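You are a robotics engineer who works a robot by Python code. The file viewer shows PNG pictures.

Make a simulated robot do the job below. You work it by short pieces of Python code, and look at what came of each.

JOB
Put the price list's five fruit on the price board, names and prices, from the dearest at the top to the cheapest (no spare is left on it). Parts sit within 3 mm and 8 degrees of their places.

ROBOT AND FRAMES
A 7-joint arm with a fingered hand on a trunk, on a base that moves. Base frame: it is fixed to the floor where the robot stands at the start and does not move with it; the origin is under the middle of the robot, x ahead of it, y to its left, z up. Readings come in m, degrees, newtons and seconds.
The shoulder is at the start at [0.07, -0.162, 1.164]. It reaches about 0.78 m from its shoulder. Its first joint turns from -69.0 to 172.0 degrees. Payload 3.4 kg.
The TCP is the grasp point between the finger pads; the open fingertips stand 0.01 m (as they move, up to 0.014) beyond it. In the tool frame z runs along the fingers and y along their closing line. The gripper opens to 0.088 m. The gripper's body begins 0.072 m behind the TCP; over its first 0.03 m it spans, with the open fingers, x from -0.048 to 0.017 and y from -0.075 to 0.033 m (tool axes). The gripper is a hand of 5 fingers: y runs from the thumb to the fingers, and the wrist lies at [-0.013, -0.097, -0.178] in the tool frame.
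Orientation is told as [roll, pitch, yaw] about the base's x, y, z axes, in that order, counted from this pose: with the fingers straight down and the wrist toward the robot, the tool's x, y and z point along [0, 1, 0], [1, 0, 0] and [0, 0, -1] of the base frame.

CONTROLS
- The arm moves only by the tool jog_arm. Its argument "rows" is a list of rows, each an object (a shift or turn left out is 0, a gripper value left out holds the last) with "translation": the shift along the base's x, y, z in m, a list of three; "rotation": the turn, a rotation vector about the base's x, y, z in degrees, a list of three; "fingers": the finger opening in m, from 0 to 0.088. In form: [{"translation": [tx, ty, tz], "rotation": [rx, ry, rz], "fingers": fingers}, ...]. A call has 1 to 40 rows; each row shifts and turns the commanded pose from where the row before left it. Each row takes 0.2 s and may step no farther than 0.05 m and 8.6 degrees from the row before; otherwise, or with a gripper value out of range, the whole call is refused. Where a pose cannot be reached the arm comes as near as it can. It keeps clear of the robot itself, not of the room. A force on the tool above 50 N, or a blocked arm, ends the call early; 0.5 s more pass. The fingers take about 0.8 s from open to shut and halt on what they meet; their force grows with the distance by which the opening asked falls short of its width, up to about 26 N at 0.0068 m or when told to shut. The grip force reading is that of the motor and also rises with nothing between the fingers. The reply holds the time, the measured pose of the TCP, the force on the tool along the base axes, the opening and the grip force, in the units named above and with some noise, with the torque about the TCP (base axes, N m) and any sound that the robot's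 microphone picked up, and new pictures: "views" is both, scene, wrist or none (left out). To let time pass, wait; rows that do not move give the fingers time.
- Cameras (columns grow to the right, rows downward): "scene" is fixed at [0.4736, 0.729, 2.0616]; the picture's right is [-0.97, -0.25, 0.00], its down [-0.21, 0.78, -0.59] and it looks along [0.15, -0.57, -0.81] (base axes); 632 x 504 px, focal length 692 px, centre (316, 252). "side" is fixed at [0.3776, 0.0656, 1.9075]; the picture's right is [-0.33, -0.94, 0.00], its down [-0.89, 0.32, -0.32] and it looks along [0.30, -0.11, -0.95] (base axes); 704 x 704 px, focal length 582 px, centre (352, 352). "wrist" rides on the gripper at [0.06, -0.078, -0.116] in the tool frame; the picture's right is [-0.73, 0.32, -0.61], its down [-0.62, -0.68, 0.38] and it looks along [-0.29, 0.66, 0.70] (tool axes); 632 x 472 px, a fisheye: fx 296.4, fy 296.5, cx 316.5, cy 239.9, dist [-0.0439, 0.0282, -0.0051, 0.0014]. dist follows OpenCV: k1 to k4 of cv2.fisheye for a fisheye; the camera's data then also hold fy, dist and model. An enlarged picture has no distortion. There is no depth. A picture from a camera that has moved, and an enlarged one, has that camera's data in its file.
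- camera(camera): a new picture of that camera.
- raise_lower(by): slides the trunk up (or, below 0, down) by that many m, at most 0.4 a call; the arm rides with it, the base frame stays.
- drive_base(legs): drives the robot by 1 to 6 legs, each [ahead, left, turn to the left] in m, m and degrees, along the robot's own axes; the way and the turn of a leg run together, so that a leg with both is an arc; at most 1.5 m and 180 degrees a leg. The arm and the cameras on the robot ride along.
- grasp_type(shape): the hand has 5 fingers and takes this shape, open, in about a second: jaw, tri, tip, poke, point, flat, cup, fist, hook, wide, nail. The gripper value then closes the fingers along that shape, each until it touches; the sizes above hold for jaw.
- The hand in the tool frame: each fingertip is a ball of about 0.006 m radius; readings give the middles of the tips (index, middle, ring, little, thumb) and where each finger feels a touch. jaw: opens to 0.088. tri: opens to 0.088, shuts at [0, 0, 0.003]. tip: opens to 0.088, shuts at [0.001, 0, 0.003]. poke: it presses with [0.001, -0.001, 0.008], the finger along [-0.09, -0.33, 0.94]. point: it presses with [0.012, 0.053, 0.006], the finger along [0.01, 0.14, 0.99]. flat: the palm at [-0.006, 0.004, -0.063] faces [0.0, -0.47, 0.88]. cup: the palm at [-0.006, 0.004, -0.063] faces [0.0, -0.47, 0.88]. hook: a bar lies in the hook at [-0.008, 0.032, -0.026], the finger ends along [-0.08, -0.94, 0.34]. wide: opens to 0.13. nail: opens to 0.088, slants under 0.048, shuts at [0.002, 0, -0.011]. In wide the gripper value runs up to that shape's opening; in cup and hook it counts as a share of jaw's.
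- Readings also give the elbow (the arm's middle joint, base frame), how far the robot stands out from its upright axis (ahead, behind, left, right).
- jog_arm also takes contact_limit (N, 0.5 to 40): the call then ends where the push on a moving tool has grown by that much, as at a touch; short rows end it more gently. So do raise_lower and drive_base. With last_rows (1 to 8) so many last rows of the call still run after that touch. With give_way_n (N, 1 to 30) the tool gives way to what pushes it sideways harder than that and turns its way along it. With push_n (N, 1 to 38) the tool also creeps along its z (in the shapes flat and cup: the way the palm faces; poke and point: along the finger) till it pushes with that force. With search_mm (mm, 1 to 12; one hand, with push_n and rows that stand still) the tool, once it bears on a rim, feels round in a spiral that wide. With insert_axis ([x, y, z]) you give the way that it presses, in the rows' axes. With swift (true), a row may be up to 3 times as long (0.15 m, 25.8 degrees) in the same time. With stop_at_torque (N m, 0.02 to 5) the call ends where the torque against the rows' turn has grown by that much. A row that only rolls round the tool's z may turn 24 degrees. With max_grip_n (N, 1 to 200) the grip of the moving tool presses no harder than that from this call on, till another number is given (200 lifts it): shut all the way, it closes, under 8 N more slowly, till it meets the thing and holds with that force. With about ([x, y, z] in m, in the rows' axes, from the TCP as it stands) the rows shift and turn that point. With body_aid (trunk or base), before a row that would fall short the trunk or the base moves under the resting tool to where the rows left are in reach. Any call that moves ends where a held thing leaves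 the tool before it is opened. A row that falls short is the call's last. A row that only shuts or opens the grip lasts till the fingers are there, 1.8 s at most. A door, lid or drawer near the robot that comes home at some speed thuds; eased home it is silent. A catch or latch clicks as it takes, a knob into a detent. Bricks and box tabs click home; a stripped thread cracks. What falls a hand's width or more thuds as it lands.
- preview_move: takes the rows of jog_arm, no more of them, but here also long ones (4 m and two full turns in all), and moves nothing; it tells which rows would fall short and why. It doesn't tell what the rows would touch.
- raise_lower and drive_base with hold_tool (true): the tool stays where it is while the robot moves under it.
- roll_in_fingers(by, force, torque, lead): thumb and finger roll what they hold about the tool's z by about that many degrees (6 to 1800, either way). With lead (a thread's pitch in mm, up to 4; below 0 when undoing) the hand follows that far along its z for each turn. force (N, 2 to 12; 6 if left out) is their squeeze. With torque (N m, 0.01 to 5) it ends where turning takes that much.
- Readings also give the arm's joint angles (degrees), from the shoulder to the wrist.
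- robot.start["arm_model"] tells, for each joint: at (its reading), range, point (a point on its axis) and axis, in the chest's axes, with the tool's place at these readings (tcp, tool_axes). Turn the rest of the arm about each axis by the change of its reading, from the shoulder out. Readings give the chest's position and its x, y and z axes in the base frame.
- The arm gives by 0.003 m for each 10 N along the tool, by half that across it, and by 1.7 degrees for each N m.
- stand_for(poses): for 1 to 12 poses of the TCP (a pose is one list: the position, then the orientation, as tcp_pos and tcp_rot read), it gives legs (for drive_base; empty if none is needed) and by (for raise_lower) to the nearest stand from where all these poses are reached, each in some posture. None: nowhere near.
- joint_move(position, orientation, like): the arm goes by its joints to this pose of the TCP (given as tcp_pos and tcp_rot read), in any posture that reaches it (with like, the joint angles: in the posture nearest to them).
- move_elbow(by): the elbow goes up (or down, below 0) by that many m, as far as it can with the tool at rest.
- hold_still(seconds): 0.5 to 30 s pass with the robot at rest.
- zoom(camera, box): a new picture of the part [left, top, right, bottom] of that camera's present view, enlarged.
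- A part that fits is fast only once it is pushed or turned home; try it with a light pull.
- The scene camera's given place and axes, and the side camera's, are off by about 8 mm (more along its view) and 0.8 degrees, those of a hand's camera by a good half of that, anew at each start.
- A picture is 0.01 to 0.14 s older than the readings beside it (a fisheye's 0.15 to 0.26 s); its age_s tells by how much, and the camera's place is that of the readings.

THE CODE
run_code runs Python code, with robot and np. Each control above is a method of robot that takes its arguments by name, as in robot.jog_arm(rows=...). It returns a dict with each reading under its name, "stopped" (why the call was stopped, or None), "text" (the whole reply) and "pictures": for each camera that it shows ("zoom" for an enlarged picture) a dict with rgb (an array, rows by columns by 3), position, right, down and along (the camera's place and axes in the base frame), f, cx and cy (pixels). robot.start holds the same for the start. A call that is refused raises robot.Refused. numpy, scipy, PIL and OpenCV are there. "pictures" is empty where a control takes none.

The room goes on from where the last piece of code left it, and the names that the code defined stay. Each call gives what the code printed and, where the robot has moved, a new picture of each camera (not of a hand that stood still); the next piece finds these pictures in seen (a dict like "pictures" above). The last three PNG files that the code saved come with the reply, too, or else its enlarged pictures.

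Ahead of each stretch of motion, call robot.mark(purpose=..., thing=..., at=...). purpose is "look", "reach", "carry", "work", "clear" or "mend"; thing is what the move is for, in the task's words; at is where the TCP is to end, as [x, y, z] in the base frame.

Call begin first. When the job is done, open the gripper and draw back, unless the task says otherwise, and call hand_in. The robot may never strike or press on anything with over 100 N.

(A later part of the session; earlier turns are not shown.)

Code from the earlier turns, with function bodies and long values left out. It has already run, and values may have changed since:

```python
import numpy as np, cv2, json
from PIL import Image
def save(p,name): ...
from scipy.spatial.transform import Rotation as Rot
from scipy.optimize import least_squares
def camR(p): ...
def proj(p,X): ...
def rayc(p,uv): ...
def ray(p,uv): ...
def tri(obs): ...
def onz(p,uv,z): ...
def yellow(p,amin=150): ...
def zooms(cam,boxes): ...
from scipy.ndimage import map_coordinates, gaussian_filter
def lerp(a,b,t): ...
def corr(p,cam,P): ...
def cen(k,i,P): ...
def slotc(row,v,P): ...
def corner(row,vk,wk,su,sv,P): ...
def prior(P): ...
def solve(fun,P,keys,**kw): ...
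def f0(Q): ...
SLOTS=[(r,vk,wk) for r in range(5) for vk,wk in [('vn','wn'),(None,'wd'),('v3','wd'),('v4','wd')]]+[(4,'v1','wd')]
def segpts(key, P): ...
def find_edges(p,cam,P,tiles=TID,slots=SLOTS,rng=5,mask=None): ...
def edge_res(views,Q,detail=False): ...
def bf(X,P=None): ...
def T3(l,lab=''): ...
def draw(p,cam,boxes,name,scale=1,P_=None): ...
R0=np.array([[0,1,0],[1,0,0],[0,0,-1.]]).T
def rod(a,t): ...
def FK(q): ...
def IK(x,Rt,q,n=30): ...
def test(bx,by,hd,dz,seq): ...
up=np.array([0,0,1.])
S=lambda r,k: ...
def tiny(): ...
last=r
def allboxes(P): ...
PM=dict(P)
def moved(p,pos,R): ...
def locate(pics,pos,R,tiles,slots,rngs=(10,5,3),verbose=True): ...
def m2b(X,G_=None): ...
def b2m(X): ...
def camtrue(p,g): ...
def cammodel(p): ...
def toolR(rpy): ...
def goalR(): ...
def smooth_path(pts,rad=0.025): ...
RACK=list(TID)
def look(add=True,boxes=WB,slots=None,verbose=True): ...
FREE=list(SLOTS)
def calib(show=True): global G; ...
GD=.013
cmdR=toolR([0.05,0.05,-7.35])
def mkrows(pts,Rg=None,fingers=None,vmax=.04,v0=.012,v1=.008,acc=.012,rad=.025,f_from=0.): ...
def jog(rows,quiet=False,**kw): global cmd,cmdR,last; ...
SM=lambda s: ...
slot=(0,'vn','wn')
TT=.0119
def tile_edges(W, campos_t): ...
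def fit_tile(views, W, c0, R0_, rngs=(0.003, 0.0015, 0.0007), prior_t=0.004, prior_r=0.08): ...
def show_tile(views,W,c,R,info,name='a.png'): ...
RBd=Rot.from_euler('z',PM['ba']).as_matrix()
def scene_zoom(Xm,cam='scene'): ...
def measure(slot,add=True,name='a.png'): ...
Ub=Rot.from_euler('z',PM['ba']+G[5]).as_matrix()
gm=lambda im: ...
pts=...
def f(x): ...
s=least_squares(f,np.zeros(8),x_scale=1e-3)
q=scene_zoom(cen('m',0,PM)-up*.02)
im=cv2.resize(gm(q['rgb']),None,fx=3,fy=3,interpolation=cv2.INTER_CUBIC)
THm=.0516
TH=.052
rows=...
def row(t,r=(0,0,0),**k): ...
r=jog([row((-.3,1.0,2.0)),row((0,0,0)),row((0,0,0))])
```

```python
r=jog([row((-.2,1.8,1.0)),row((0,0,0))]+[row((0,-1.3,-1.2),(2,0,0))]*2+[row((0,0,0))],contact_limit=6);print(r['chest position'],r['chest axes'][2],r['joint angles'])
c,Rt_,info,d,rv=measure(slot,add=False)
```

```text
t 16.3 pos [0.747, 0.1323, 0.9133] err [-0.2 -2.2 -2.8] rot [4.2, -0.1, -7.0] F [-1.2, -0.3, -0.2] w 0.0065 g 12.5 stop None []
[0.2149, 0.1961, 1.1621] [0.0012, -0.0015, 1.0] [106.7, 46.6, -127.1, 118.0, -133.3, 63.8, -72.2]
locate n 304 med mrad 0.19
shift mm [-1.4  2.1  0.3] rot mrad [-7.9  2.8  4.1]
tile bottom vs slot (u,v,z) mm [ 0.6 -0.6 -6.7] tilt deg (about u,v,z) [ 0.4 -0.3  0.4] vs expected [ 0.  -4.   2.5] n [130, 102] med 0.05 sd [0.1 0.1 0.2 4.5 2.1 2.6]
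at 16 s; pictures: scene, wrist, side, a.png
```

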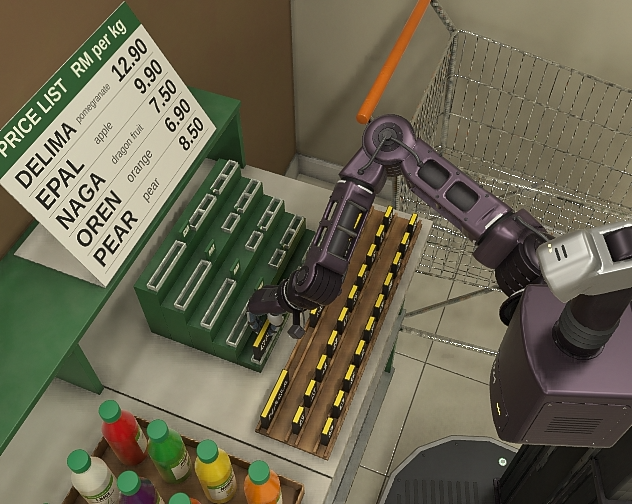

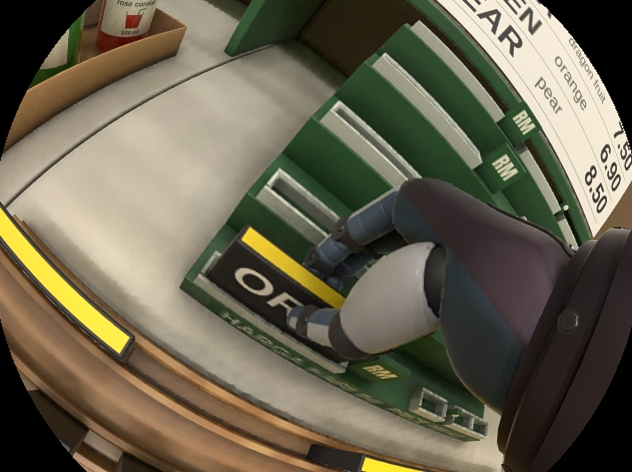

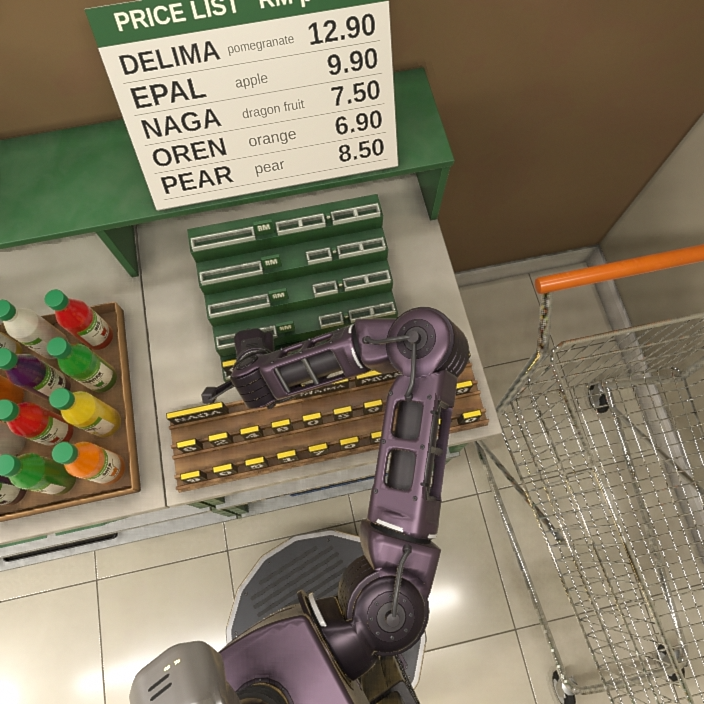

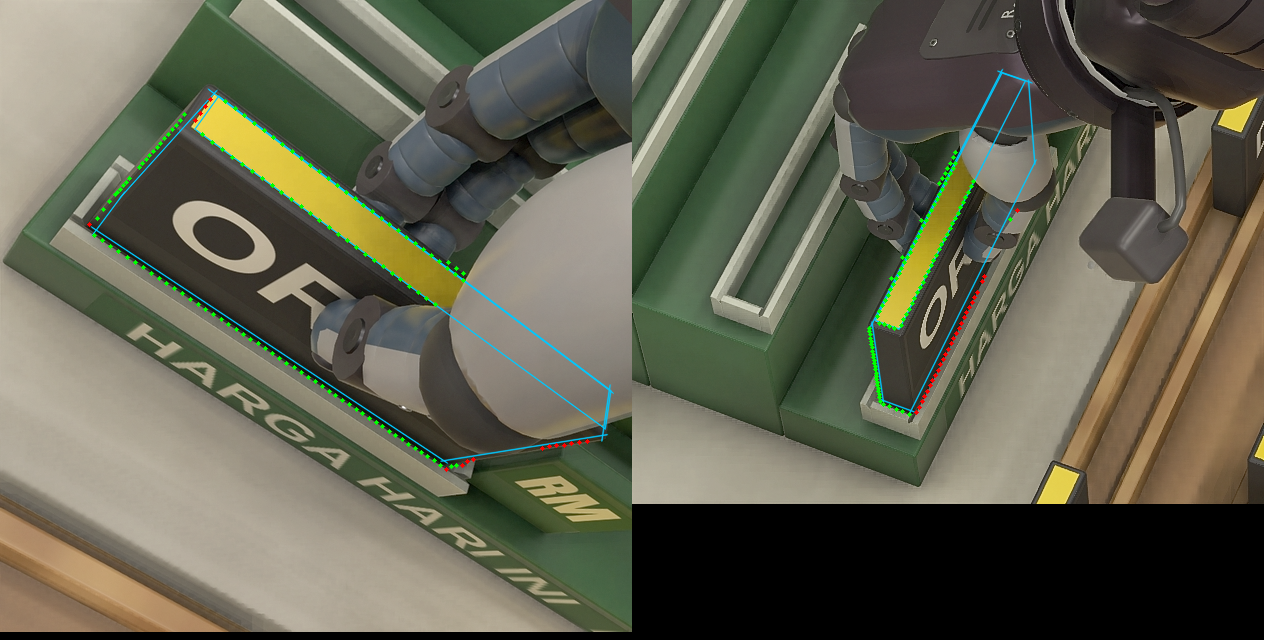

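```python
cmd=np.array([0.7477,0.1324,0.9133])
def jog(rows,quiet=False,**kw):
    global last,cmd,cmdR
    last=robot.jog_arm(rows=rows,**kw)
    pts=[cmd];Rs=[cmdR]
    for w in rows:
        pts.append(pts[-1]+w.get('translation',[0,0,0]));Rs.append(Rot.from_rotvec(w.get('rotation',[0,0,0]),degrees=True).as_matrix()@Rs[-1])
    if last['stopped']:
        best=None;X=np.array(last['tcp_pos'])
        for i in range(len(rows)):
            d=pts[i+1]-pts[i];t=np.clip((X-pts[i])@d/(d@d+1e-12),0,1);e=np.linalg.norm(pts[i]+t*d-X)
            if best is None or e<best[0]: best=(e,pts[i]+t*d,Rs[i+1])
        cmd,cmdR=best[1:]
    else: cmd,cmdR=pts[-1],Rs[-1]
    if not quiet: print('t',last['t'],'pos',last['tcp_pos'],'err',np.round((last['tcp_pos']-cmd)*1000,1),'rot',last['tcp_rot'],'F',last.get('mean force',last['ft_force']),'w',last['gripper_width'],'g',last['grip_force'],'stop',(last['stopped'] or '')[:40],[ (k,last[k]) for k in last if 'sound' in k or 'heard' in k])
    return last
robot.mark(purpose='carry',thing='name plate OREN into its slot',at=[0.7472,0.1324,0.909])
r=jog([row((-.5,0,-2)),row((0,0,-1.5)),row((0,0,-1)),row((0,0,0)),row((0,0,0))],contact_limit=4)
c,Rt_,info,d,rv=measure(slot,add=False)
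```

```text
t 17.5 pos [0.7475, 0.1335, 0.9108] err [0.3 1.  2. ] rot [4.2, -0.1, -7.0] F [0.23, -0.46, 0.19] w 0.0066 g 11.9 stop  []
locate n 294 med mrad 0.19
shift mm [-0.3  0.5  0.4] rot mrad [ 0.9 -1.   0.2]
tile bottom vs slot (u,v,z) mm [  2.7  -0.4 -10.8] tilt deg (about u,v,z) [-0.2 -2.6  0.1] vs expected [ 1.8 -5.1  0.9] n [125, 75] med 0.08 sd [0.1 0.1 0.3 5.2 1.9 3.3]
at 18 s; pictures: scene, wrist, side, a.png
```

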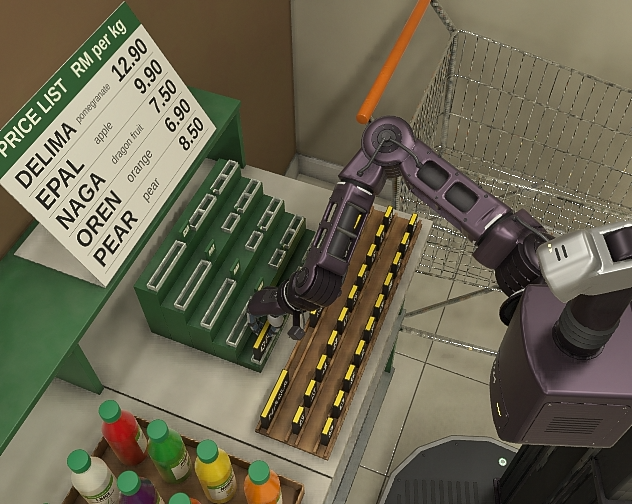

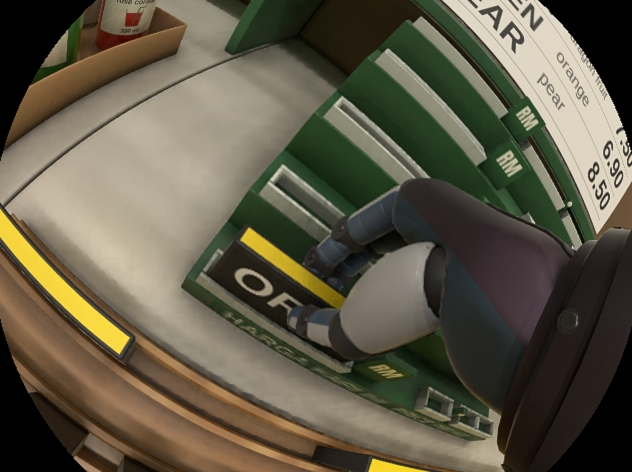

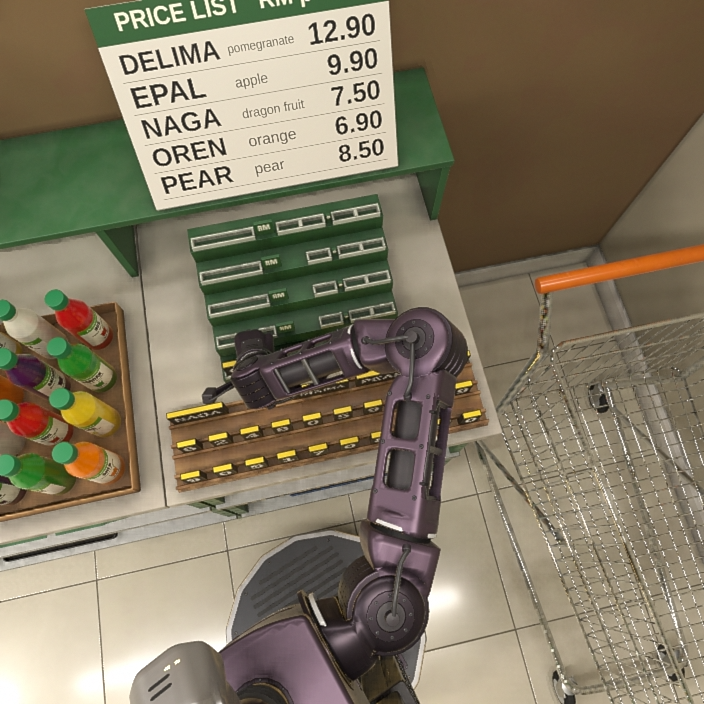

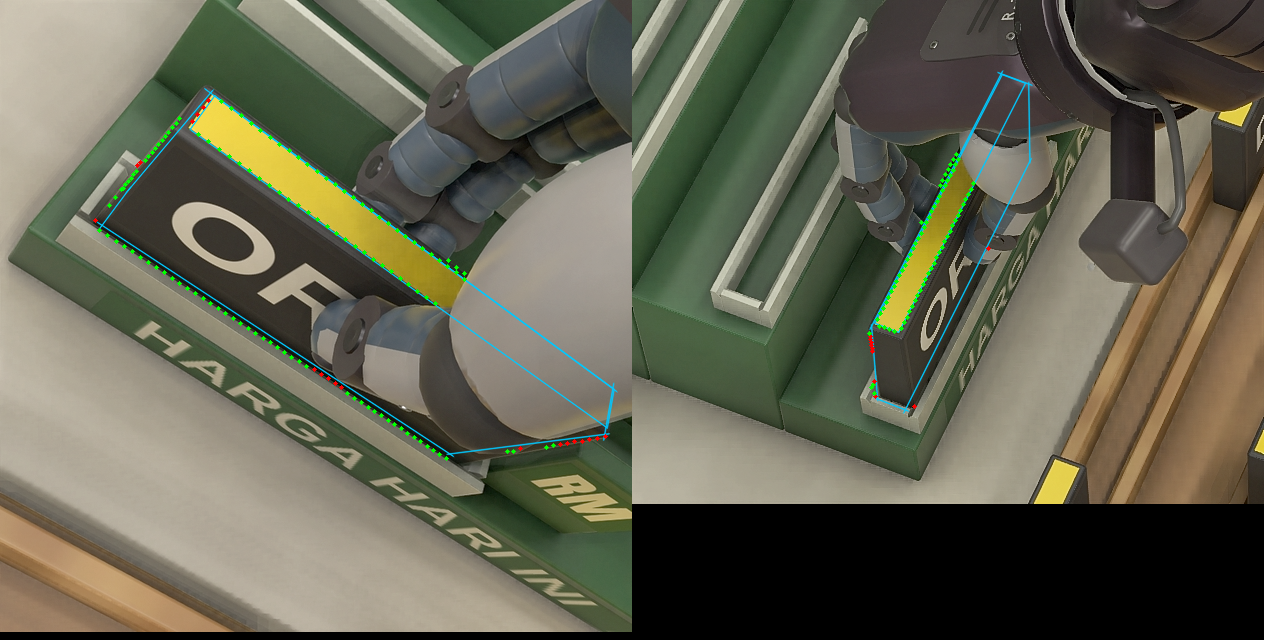

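```python
PLACED=[]
def obstacles(skip_t=None,skip_s=None):
    B=[];o=SM((0,None,'wd'));f=lambda X:RBd.T@(X-o)
    for t in RACK:
        if t==skip_t: continue
        B.append((f(cen(*t,PM))-up*THm/2,np.array([.006,.05 if t[0]=='n' else .017,THm/2]),t))
    for s in SLOTS:
        c=f(SM(s))
        if s==skip_s: continue
        B.append((c-up*.0055,np.array([.01,PM[s[2]]/2,.0055]),('frame',s)))
        if s in PLACED: B.append((c+up*(THm/2-.0108),np.array([.007,.05 if s[1]=='vn' else .018,THm/2]),('tile',s)))
    for r_ in range(5):
        c=f(SM((r_,None,'wd')));B.append((np.array([c[0]+.013,.047,c[2]-.0108-.1]),np.array([.024,.168,.1]),('step',r_)))
        B.append((c+[0,.083,.005],np.array([.005,.017,.016]),('RM',r_)))
    B.append((np.array([.33,0,.15]),np.array([.087,.5,.016]),'shelf'))
    return B
def clearance(rows,held=None,skip_t=None,skip_s=None,op=.024):
    X=[cmd]
    for w in rows:
        d=np.array(w.get('translation',[0,0,0]));a=X[-1];X+=[a+d*k/8 for k in range(1,9)]
    X=(b2m(np.array(X))-SM((0,None,'wd')))@RBd;h=(op if held is None else .006)/2+.007
    S=[((h,v,-.003),.006) for v in(.007,-.007)]+[((h+.007,v,.012),.007) for v in(.007,-.007)]+[((h+.012,v,.03),.008) for v in(.007,-.007)]+[((-h,0,-.003),.0065),((-h-.008,0,.012),.008),((-h-.012,0,.04),.016),((.012,-.022,.035),.008),((.012,-.034,.04),.008)]
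    if held: S+=[((su*.005,v,-(TH-GD)+.001+dz),.001) for su in(1,-1) for v in np.linspace(-held/2+.001,held/2-.001,7) for dz in(0,.02)]
    Pp=X[:,None,:]+np.array([s[0] for s in S])[None];rr=np.array([s[1] for s in S]);out=[]
    for c,hh,n in obstacles(skip_t,skip_s):
        d=np.linalg.norm(np.maximum(np.abs(Pp-c)-hh,0),axis=2)-rr;i=np.unravel_index(d.argmin(),d.shape);out.append((round(d.min()*1000,1),n,int(i[0])//8,int(i[1])))
    return sorted(out,key=lambda x:x[0])[:3]
OP=.024;Z0=dict(translation=[0,0,0])
Uf=Ub[:,0]
def reach_rows(t):
    g=m2b(cen(*t,PM))-up*GD+Uf*GU
    a=cmd+up*.042;b=a-Uf*.045;c=g+up*.05
    pts=[a]+([b] if a[2]-c[2]>.02 else [])+[c,g]
    return g,mkrows(pts,goalR(),v0=.01,v1=.005,acc=.01,rad=.022)
GU=.001
robot.mark(purpose='clear',thing='name plate OREN',at=list(map(float,cmd+up*.04)))
r=jog([dict(fingers=OP)])
PLACED.append(slot);FREE.remove(slot)
g,rows=reach_rows(('m',7));print(len(rows),clearance(rows,skip_t=('m',7)))
```

```text
t 19.0 pos [0.7462, 0.1327, 0.9108] err [-1.   0.2  2. ] rot [4.2, -0.2, -7.0] F [-0.79, 0.1, 0.17] w 0.024 g 0.0 stop  []
13 [(np.float64(3.4), ('frame', (1, 'vn', 'wn')), 0, 2), (np.float64(4.3), ('tile', (0, 'vn', 'wn')), 0, 6), (np.float64(8.2), ('step', 1), 0, 2)]
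at 19 s; pictures: scene, wrist, side
```

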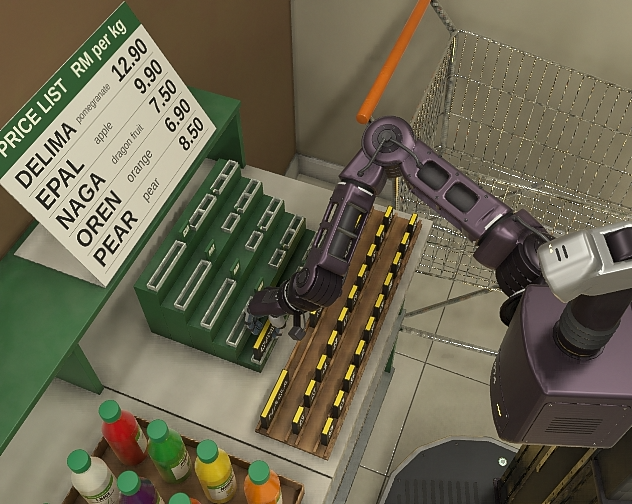

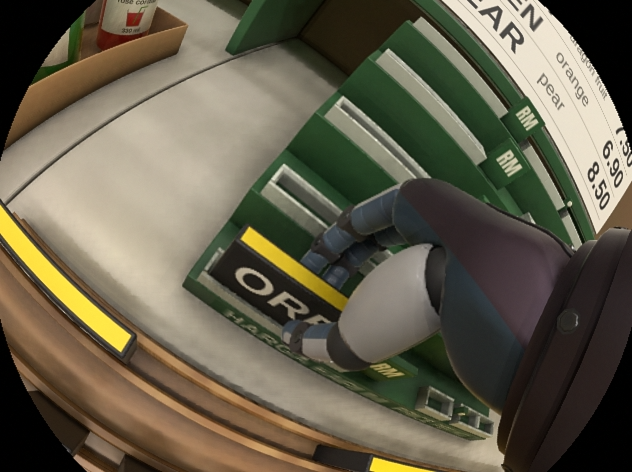

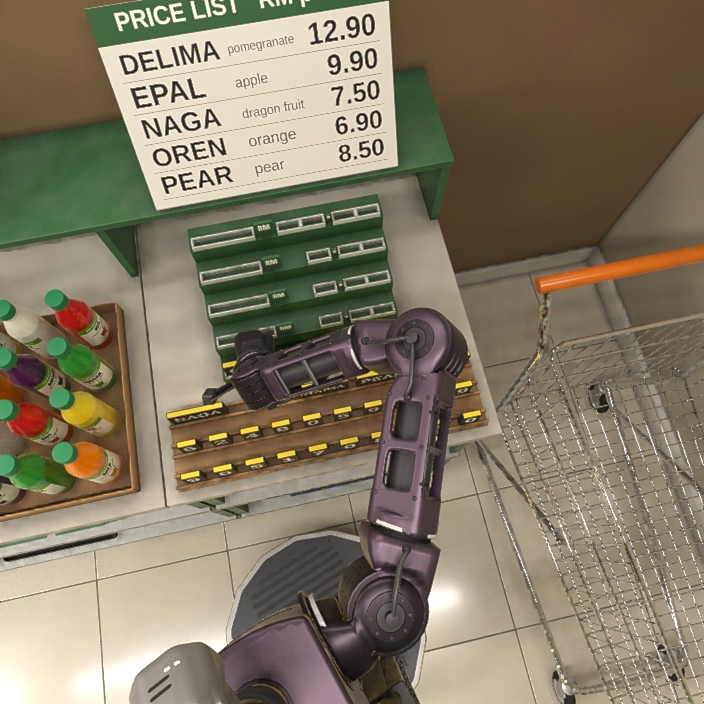

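```python
cmd[2]=0.9105
t=('m',7);g=m2b(cen(*t,PM))-up*GD+Uf*GU
robot.mark(purpose='reach',thing='digit tile 6',at=list(map(float,g)))
r=jog(mkrows([cmd+up*.048,g+up*.058,g+up*.03],goalR(),v0=.01,v1=.008,acc=.01,rad=.022));print(r['chest position'],r['chest axes'][2])
pics,pos,R=look(add=False)
r=jog(mkrows([g],None,v0=.012,v1=.006,acc=.006));print(r['chest position'],r['chest axes'][2])
r=jog([dict(fingers=0.)]);print(r['chest position'],r['chest axes'][2],r['touch'],r['joint angles'])
RACK.remove(t)
pics,pos,R=look();calib()
Image.fromarray(zooms('wrist',[[245,245,365,365]])[0]['rgb']).save('a.png')
```

```text
t 21.9 pos [0.595, -0.1045, 0.9282] err [-1.  -0.5  0.6] rot [0.0, 0.0, -6.7] F [0.2, 0.0, 0.6] w 0.0249 g 0.1 stop  []
[0.2131, 0.1964, 1.1625] [0.0, -0.0023, 1.0]
locate n 1154 med mrad 0.19
shift mm [ 0.4 -0.2 -0.2] rot mrad [-0.6  0.2 -0.2]
t 23.3 pos [0.595, -0.1042, 0.8979] err [-1.  -0.2  0.3] rot [-0.2, -0.1, -6.8] F [-0.1, -0.2, -0.7] w 0.0249 g 0.1 stop  []
[0.213, 0.1964, 1.1625] [0.0, -0.0024, 1.0]
t 25.4 pos [0.5951, -0.1043, 0.8983] err [-0.9 -0.3  0.7] rot [-0.3, -0.1, -6.9] F [0.3, -0.05, 0.67] w 0.0049 g 12.1 stop  []
[0.2128, 0.1965, 1.1626] [-0.0002, -0.0023, 1.0] [[0.0097, 0.0039, 0.0032], [-0.0064, 0.0045, 0.0031], None, None, [0.0004, -0.0065, 0.0031]] [106.4, 113.4, -124.4, 139.3, -140.4, 60.1, -121.6]
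locate n 909 med mrad 0.22
shift mm [-0.3  0.4  0.2] rot mrad [-0.8 -0.2 -0.3]
G [ 9.1  0.7 -8.5  0.4 -0.   0.1 10.   0.  -2.7  5.5  0.1  0.1  1.6]
sd [0.7 0.8 1.4 0.8 0.8 1.4 1.1 0.5 0.7 1.5 1.2 1.1 1.3]
[[-0.3 -0.5 -0.2 -0.2  0.2  0.5]
 [ 0.5  1.  -0.5  0.9 -0.6  1. ]
 [ 0.2 -0.2  0.5 -1.1  0.5 -1.5]
 [-0.5 -0.2  0.1 -0.1 -0.3 -0.4]
 [-0.1  0.2  0.   0.6  0.2  0.3]]
[ 0.2  0.2 -0.1 -0.  -0.2  0.1  0.7 -0.1  0.2  0.4 -0.5  0.6  0.2  0.7
 -0.3 -0.8  0.3 -0.5]
at 25 s; pictures: scene, wrist, side, a.png
```

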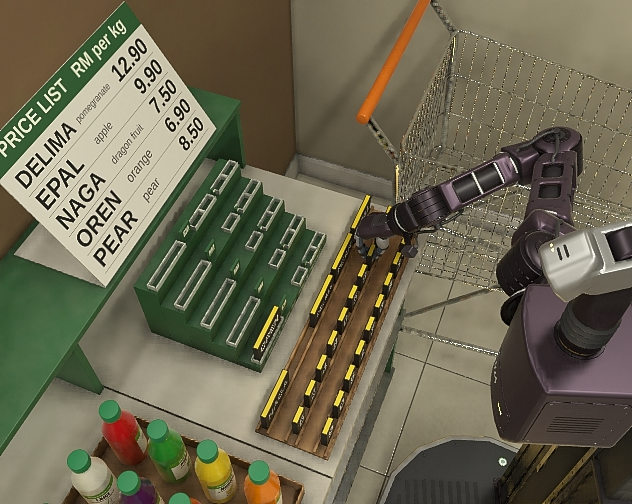

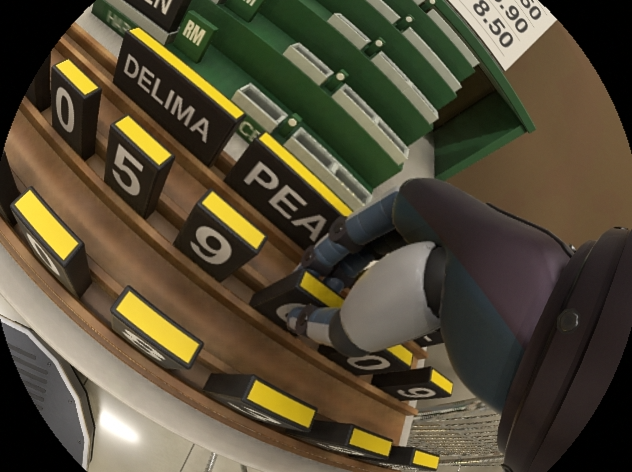

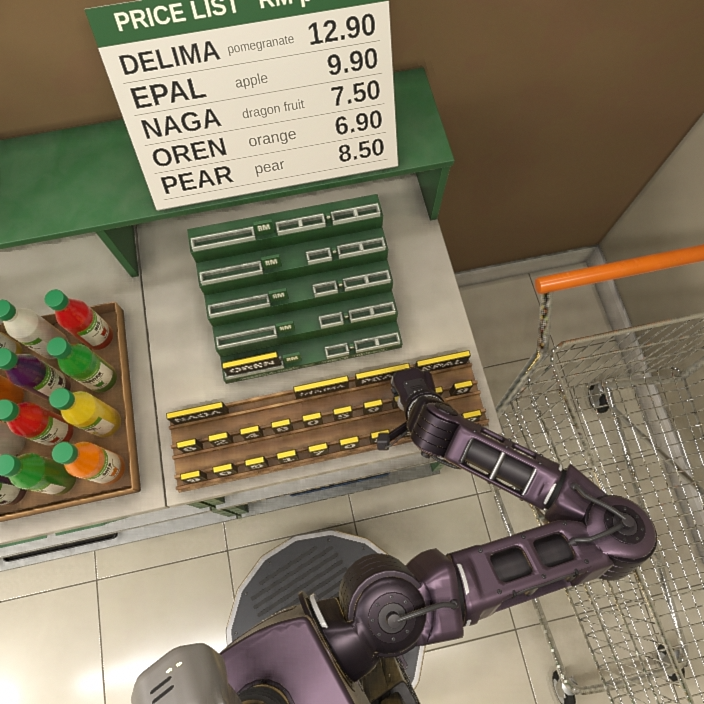

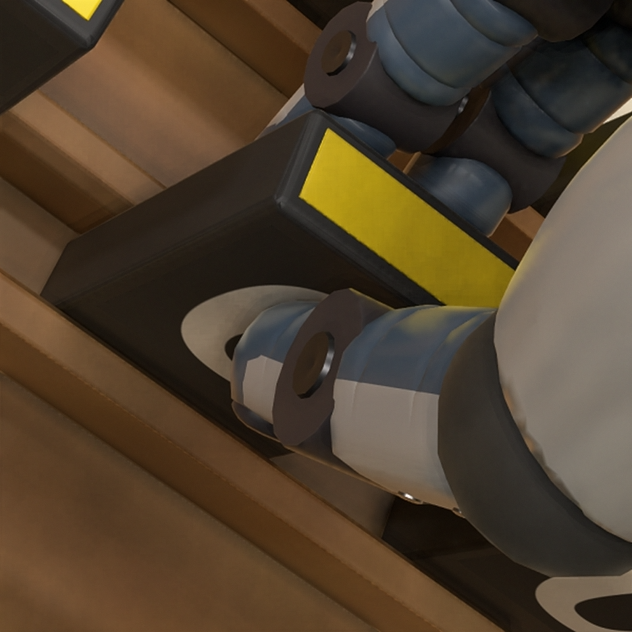

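```python
def fit_tile(views,W,c0,R0_,rngs=(.003,.002,.0012,.0008,.0006),prior_t=.002,prior_r=.03,zmin=-1):
    c,R=c0.copy(),R0_.copy();prep=[]
    for q in views:
        im=gaussian_filter(q['rgb'].astype(float),(.8,.8,0));prep.append((im,np.clip(4*(im[...,1]-im[...,0]+3),0,80)+np.clip(im[...,1]-45,0,120),(im[...,0]+im[...,1])/2))
    g0=c0+R0_@[0,0,.039]
    for it,rng in enumerate(rngs):
        O=[]
        for vi,(q,(im,chS,chY)) in enumerate(zip(views,prep)):
            H,Wd=chS.shape
            for ei,(kind,a,b,ci,rb) in enumerate(tile_edges(W,R.T@(q['position']-c))):
                if it==0 and kind!='y': continue
                A,B,Ci=c+R@a,c+R@b,c+R@ci;L=np.linalg.norm(b-a);n3=np.cross(A-q['position'],B-q['position']);n3/=np.linalg.norm(n3);sg=np.sign(n3@(Ci-A));n3*=sg
                for t in np.linspace(.0015/L,1-.0015/L,max(10,int(L/.002))):
                    X=A+(B-A)*t-n3*rb
                    if X[2]<zmin: continue
                    uv,u2,u3=proj(q,np.array([X,X+n3*.001,X+(B-A)/L*.001]));tg=(u3-uv)/np.linalg.norm(u3-uv);nn=np.array([-tg[1],tg[0]]);k=nn@(u2-uv);nn*=np.sign(k);k=abs(k)
                    rp=max(2,rng*1000*k);ss=np.arange(-rp-3,rp+3.01,.25);Lx=uv+ss[:,None]*nn-.5
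                    if Lx.min()<1 or Lx[:,0].max()>Wd-2 or Lx[:,1].max()>H-2: continue
                    pr=map_coordinates(chY if kind=='y' else chS,[Lx[:,1],Lx[:,0]],order=1)*(1 if kind=='y' else -1);g=gaussian_filter(np.gradient(pr),2)
                    col=im[(Lx[:,1]+.5).astype(int),(Lx[:,0]+.5).astype(int)];ins=col[24:];out=col[:-24]
                    if kind=='y': ok=((ins[:,0]+ins[:,1])/2-ins[:,2]>60)&(out.max(1)<110)&(out[:,0]>=out[:,2]-12)
                    else: ok=(ins.max(1)<85)&(ins[:,1]<ins[:,0]+5)&(out[:,1]>out[:,2]+3)&(out[:,1]>out[:,0]-8)&((out[:,0]+out[:,1])/2-out[:,2]<60)
                    if not ok.any(): continue
                    j=12+np.argmax(g[12:-12]*ok)
                    if g[j]<g[j-1] or g[j]<g[j+1] or g[j]<1.2: continue
                    o=(g[j-1]-g[j+1])/(2*(g[j-1]-2*g[j]+g[j+1])-1e-9);pt=uv+(ss[j]+.25*o)*nn
                    O.append((vi,a,b,sg,rb,ray(q,pt)[0],q['position'],np.linalg.norm(X-q['position']),pt,(1. if q['f']<3000 else .8)*(1 if kind=='y' else .7)))
        a=np.array([o[1] for o in O]);b=np.array([o[2] for o in O]);sg=np.array([o[3] for o in O]);rb=np.array([o[4] for o in O]);D=np.array([o[5] for o in O]);Cp=np.array([o[6] for o in O]);ds=np.array([o[7] for o in O]);w=np.array([o[9] for o in O])
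        fs=rng*250
        def f(x):
            Rr=Rot.from_rotvec(x[3:]).as_matrix()@R;cc=c+x[:3];n=np.cross(cc+a@Rr.T-Cp,cc+b@Rr.T-Cp);n*=(sg/np.linalg.norm(n,axis=1))[:,None]
            e=((D*n).sum(1)*ds+rb)*1000*w;e=np.sign(e)*fs*np.sqrt(np.log1p((e/fs)**2))
            return np.r_[e,(cc+Rr@[0,0,.039]-g0)/prior_t*.3,Rot.from_matrix(Rr@R0_.T).as_rotvec()/prior_r*.3]
        s=least_squares(f,np.zeros(6),x_scale=1e-3);c=c+s.x[:3];R=Rot.from_rotvec(s.x[3:]).as_matrix()@R
    res=s.fun[:-6]*1.6;inl=np.abs(res)<.3;J=s.jac;sd=np.sqrt(np.diag(np.linalg.inv(J.T@J)))*.3
    return c,R,dict(O=O,res=res,sd=sd,n=[int(sum(1 for o,i in zip(O,inl) if o[0]==v and i)) for v in range(len(views))],med=np.median(np.abs(res)))
def measure(slot,add=True,name='a.png',inslot=False):
    W=(PM['yW'] if slot[1]=='vn' else PM['yw'])+.00396
    pics,pos,R=look(add=add,slots=[s for s in FREE if s!=slot])
    c0=b2m(np.array(last['tcp_pos'])+toolR(last['tcp_rot'])@[0,-.001,TH-GD])
    wz=zooms('wrist',[[190,210,400,390] if slot[1]=='vn' else [245,245,365,365]])[0]
    views=[moved(wz,pos,R),scene_zoom(c0+up*.025)]
    c,Rt_,info=fit_tile(views,W,c0,toolR(last['tcp_rot'])@R0.T,zmin=SM(slot)[2]+.002 if inslot else -1);show_tile(views,W,c,Rt_,info,name)
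    d=RBd.T@(c-SM(slot));rv=np.degrees(Rot.from_matrix(RBd.T@Rt_).as_rotvec())
    print('tile bottom vs slot (u,v,z) mm',np.round(d*1000,1),'tilt deg (about u,v,z)',np.round(rv,1),'vs expected',np.round(RBd.T@(c-c0)*1000,1),'n',info['n'],'med',round(info['med'],2),'sd',np.round(info['sd']*1000,1))
    return c,Rt_,info,d,rv
HOV=.005;OFF=np.array([.001,0,0])
def carry_rows(slot):
    hov=m2b(SM(slot))+up*(HOV+TH-GD)+Ub@OFF
    a=cmd+up*.068;c=hov+up*.022;b=c-Uf*.035+up*.004
    b[2]=max(b[2],a[2]);c[2]=max(c[2],b[2]-.012)
    pts=[a]
    if slot[0]>=2:
        k=(slot[0]-1);m=b-Uf*.048*k-up*.036*k+up*.01;m=m+(a-m)@Ub[:,1]*Ub[:,1]*.5;m[2]=max(m[2],a[2])
        if (m-a)@Uf>.03 and False: pts.append(m)
    return hov,mkrows(pts+[b,c,hov],goalR(),v0=.01,v1=.004,acc=.009,rad=.02)+[Z0]*2
slot=(0,None,'wd');hov,rows=carry_rows(slot);cl=clearance(rows,held=.034,skip_s=slot);print(len(rows),cl)
assert cl[0][0]>2.5
robot.mark(purpose='carry',thing='digit tile 6 to OREN price',at=list(map(float,hov-up*(HOV+.011))))
r=jog(rows);print(r['chest position'],r['chest axes'][2],r['touch'])
c,Rt_,info,d,rv=measure(slot)
```

```text
13 [(np.float64(14.2), ('m', 6), 3, 37), (np.float64(15.4), ('step', 0), 11, 11), (np.float64(15.5), ('n', 2), 6, 37)]
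t 28.6 pos [0.7285, -0.0222, 0.9278] err [0.6 2.2 0.5] rot [-0.4, 0.0, -6.8] F [-0.01, 0.08, -0.02] w 0.005 g 11.8 stop  []
[0.2134, 0.1952, 1.1646] [0.0008, -0.0021, 1.0] [[0.007, 0.0035, 0.0045], [-0.0067, 0.0047, 0.0032], None, None, [-0.0005, -0.0084, 0.0022]]
locate n 463 med mrad 0.17
shift mm [ 0.  -0.1 -0.5] rot mrad [ 0.8  1.3 -1.4]
tile bottom vs slot (u,v,z) mm [0.8 0.7 5.2] tilt deg (about u,v,z) [-0.6 -0.1  1.1] vs expected [ 0.5 -1.2 -0.2] n [88, 97] med 0.04 sd [0.1 0.1 0.2 2.6 2.1 5. ]
at 29 s; pictures: scene, wrist, side, a.png
```

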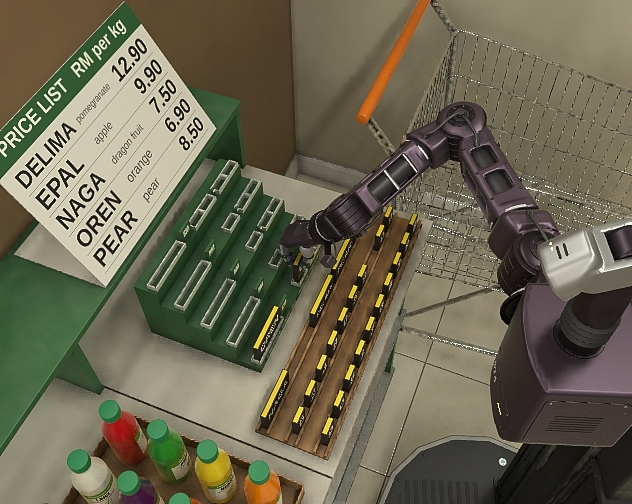

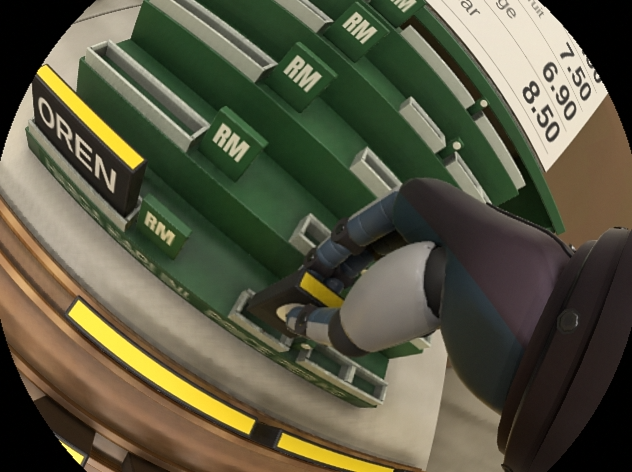

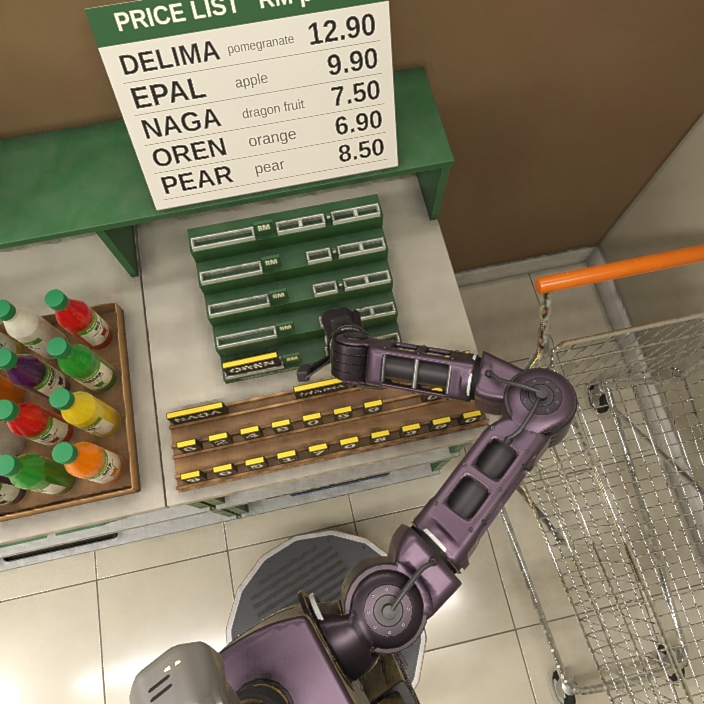

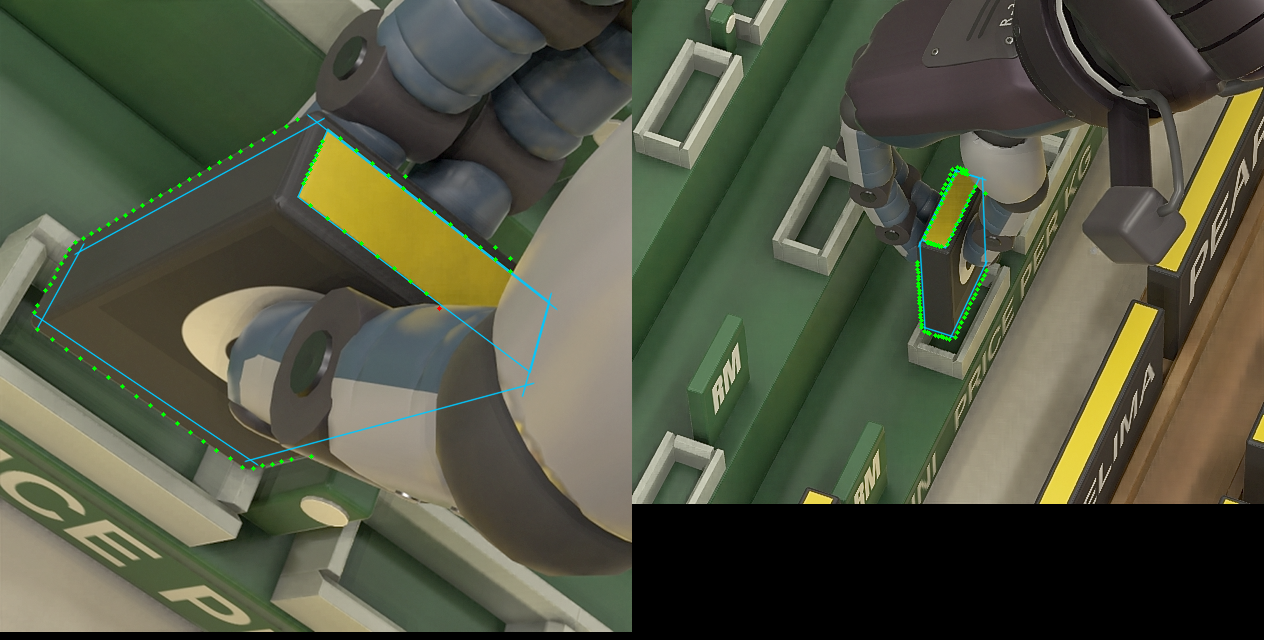

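```python
r=jog([row((-.4,0,-1.5),(0,0,-.8)),row((0,0,-1.5)),Z0]);print(r['chest position'],r['chest axes'][2])
c,Rt_,info,d,rv=measure(slot)
```

```text
t 29.4 pos [0.7279, -0.0234, 0.9248] err [0.4 0.9 0.5] rot [-0.2, 0.0, -7.6] F [-0.2, -0.5, -0.3] w 0.0052 g 12.1 stop  []
[0.2134, 0.1952, 1.1646] [0.0008, -0.0021, 1.0]
locate n 481 med mrad 0.18
shift mm [-0.8  0.5  0.2] rot mrad [ 1.6  0.2 -0.8]
tile bottom vs slot (u,v,z) mm [ 0.1 -0.   2.1] tilt deg (about u,v,z) [-0.8  0.   1.5] vs expected [ 0.2 -0.8 -0.4] n [90, 88] med 0.09 sd [0.1 0.1 0.2 3.  2.4 5.7]
at 29 s; pictures: scene, wrist, side, a.png
```

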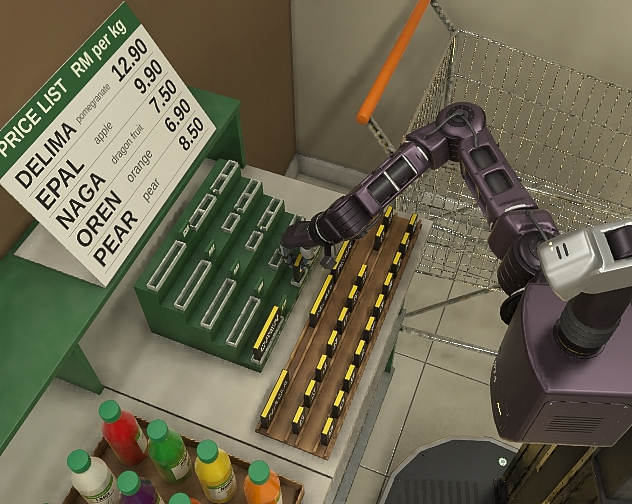

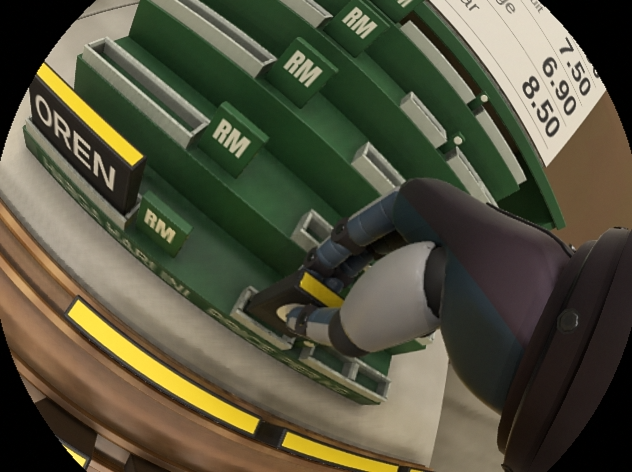

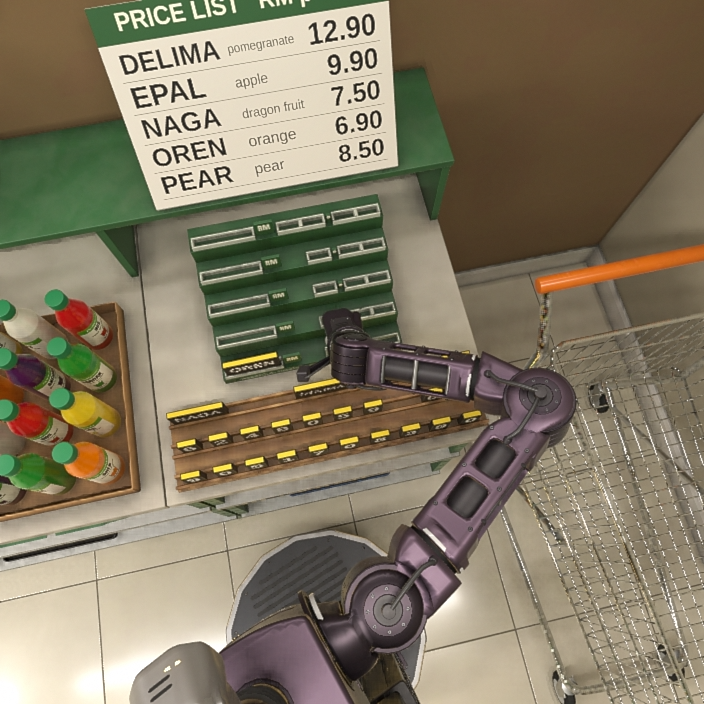

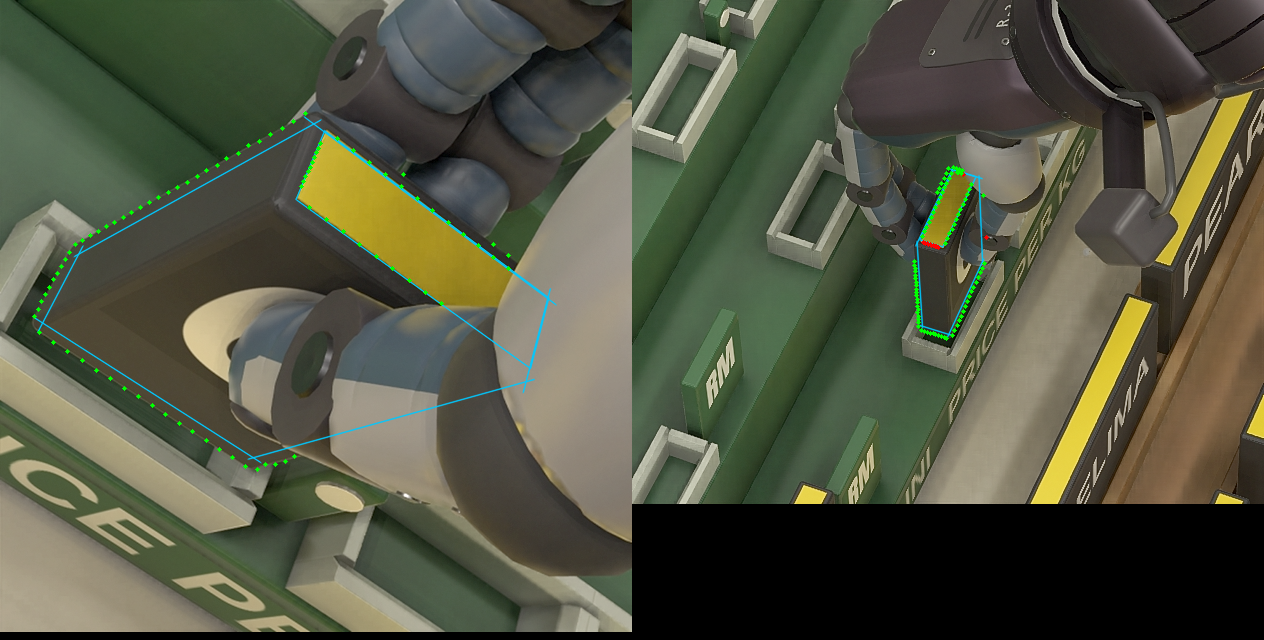

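```python
r=jog([row((0,.8,-2)),row((0,0,-3)),row((0,0,-4)),row((0,0,-3)),row((0,0,-1)),Z0],contact_limit=4)
c,Rt_,info,d,rv=measure(slot,add=False,inslot=True)
```

```text
t 30.8 pos [0.7274, -0.0237, 0.9127] err [-0.2 -0.2  1.4] rot [-0.2, 0.0, -7.6] F [1.2, -0.4, 0.4] w 0.0053 g 12.5 stop  []
locate n 424 med mrad 0.19
shift mm [-0.1  0.8  0.3] rot mrad [-1.3  0.1 -0.1]
tile bottom vs slot (u,v,z) mm [ -0.1   0.1 -10.4] tilt deg (about u,v,z) [-1.2 -0.7  1.3] vs expected [ 0.5 -0.3 -0.9] n [51, 67] med 0.05 sd [0.4 0.3 0.2 6.6 7.3 6.7]
at 31 s; pictures: scene, wrist, side, a.png
```

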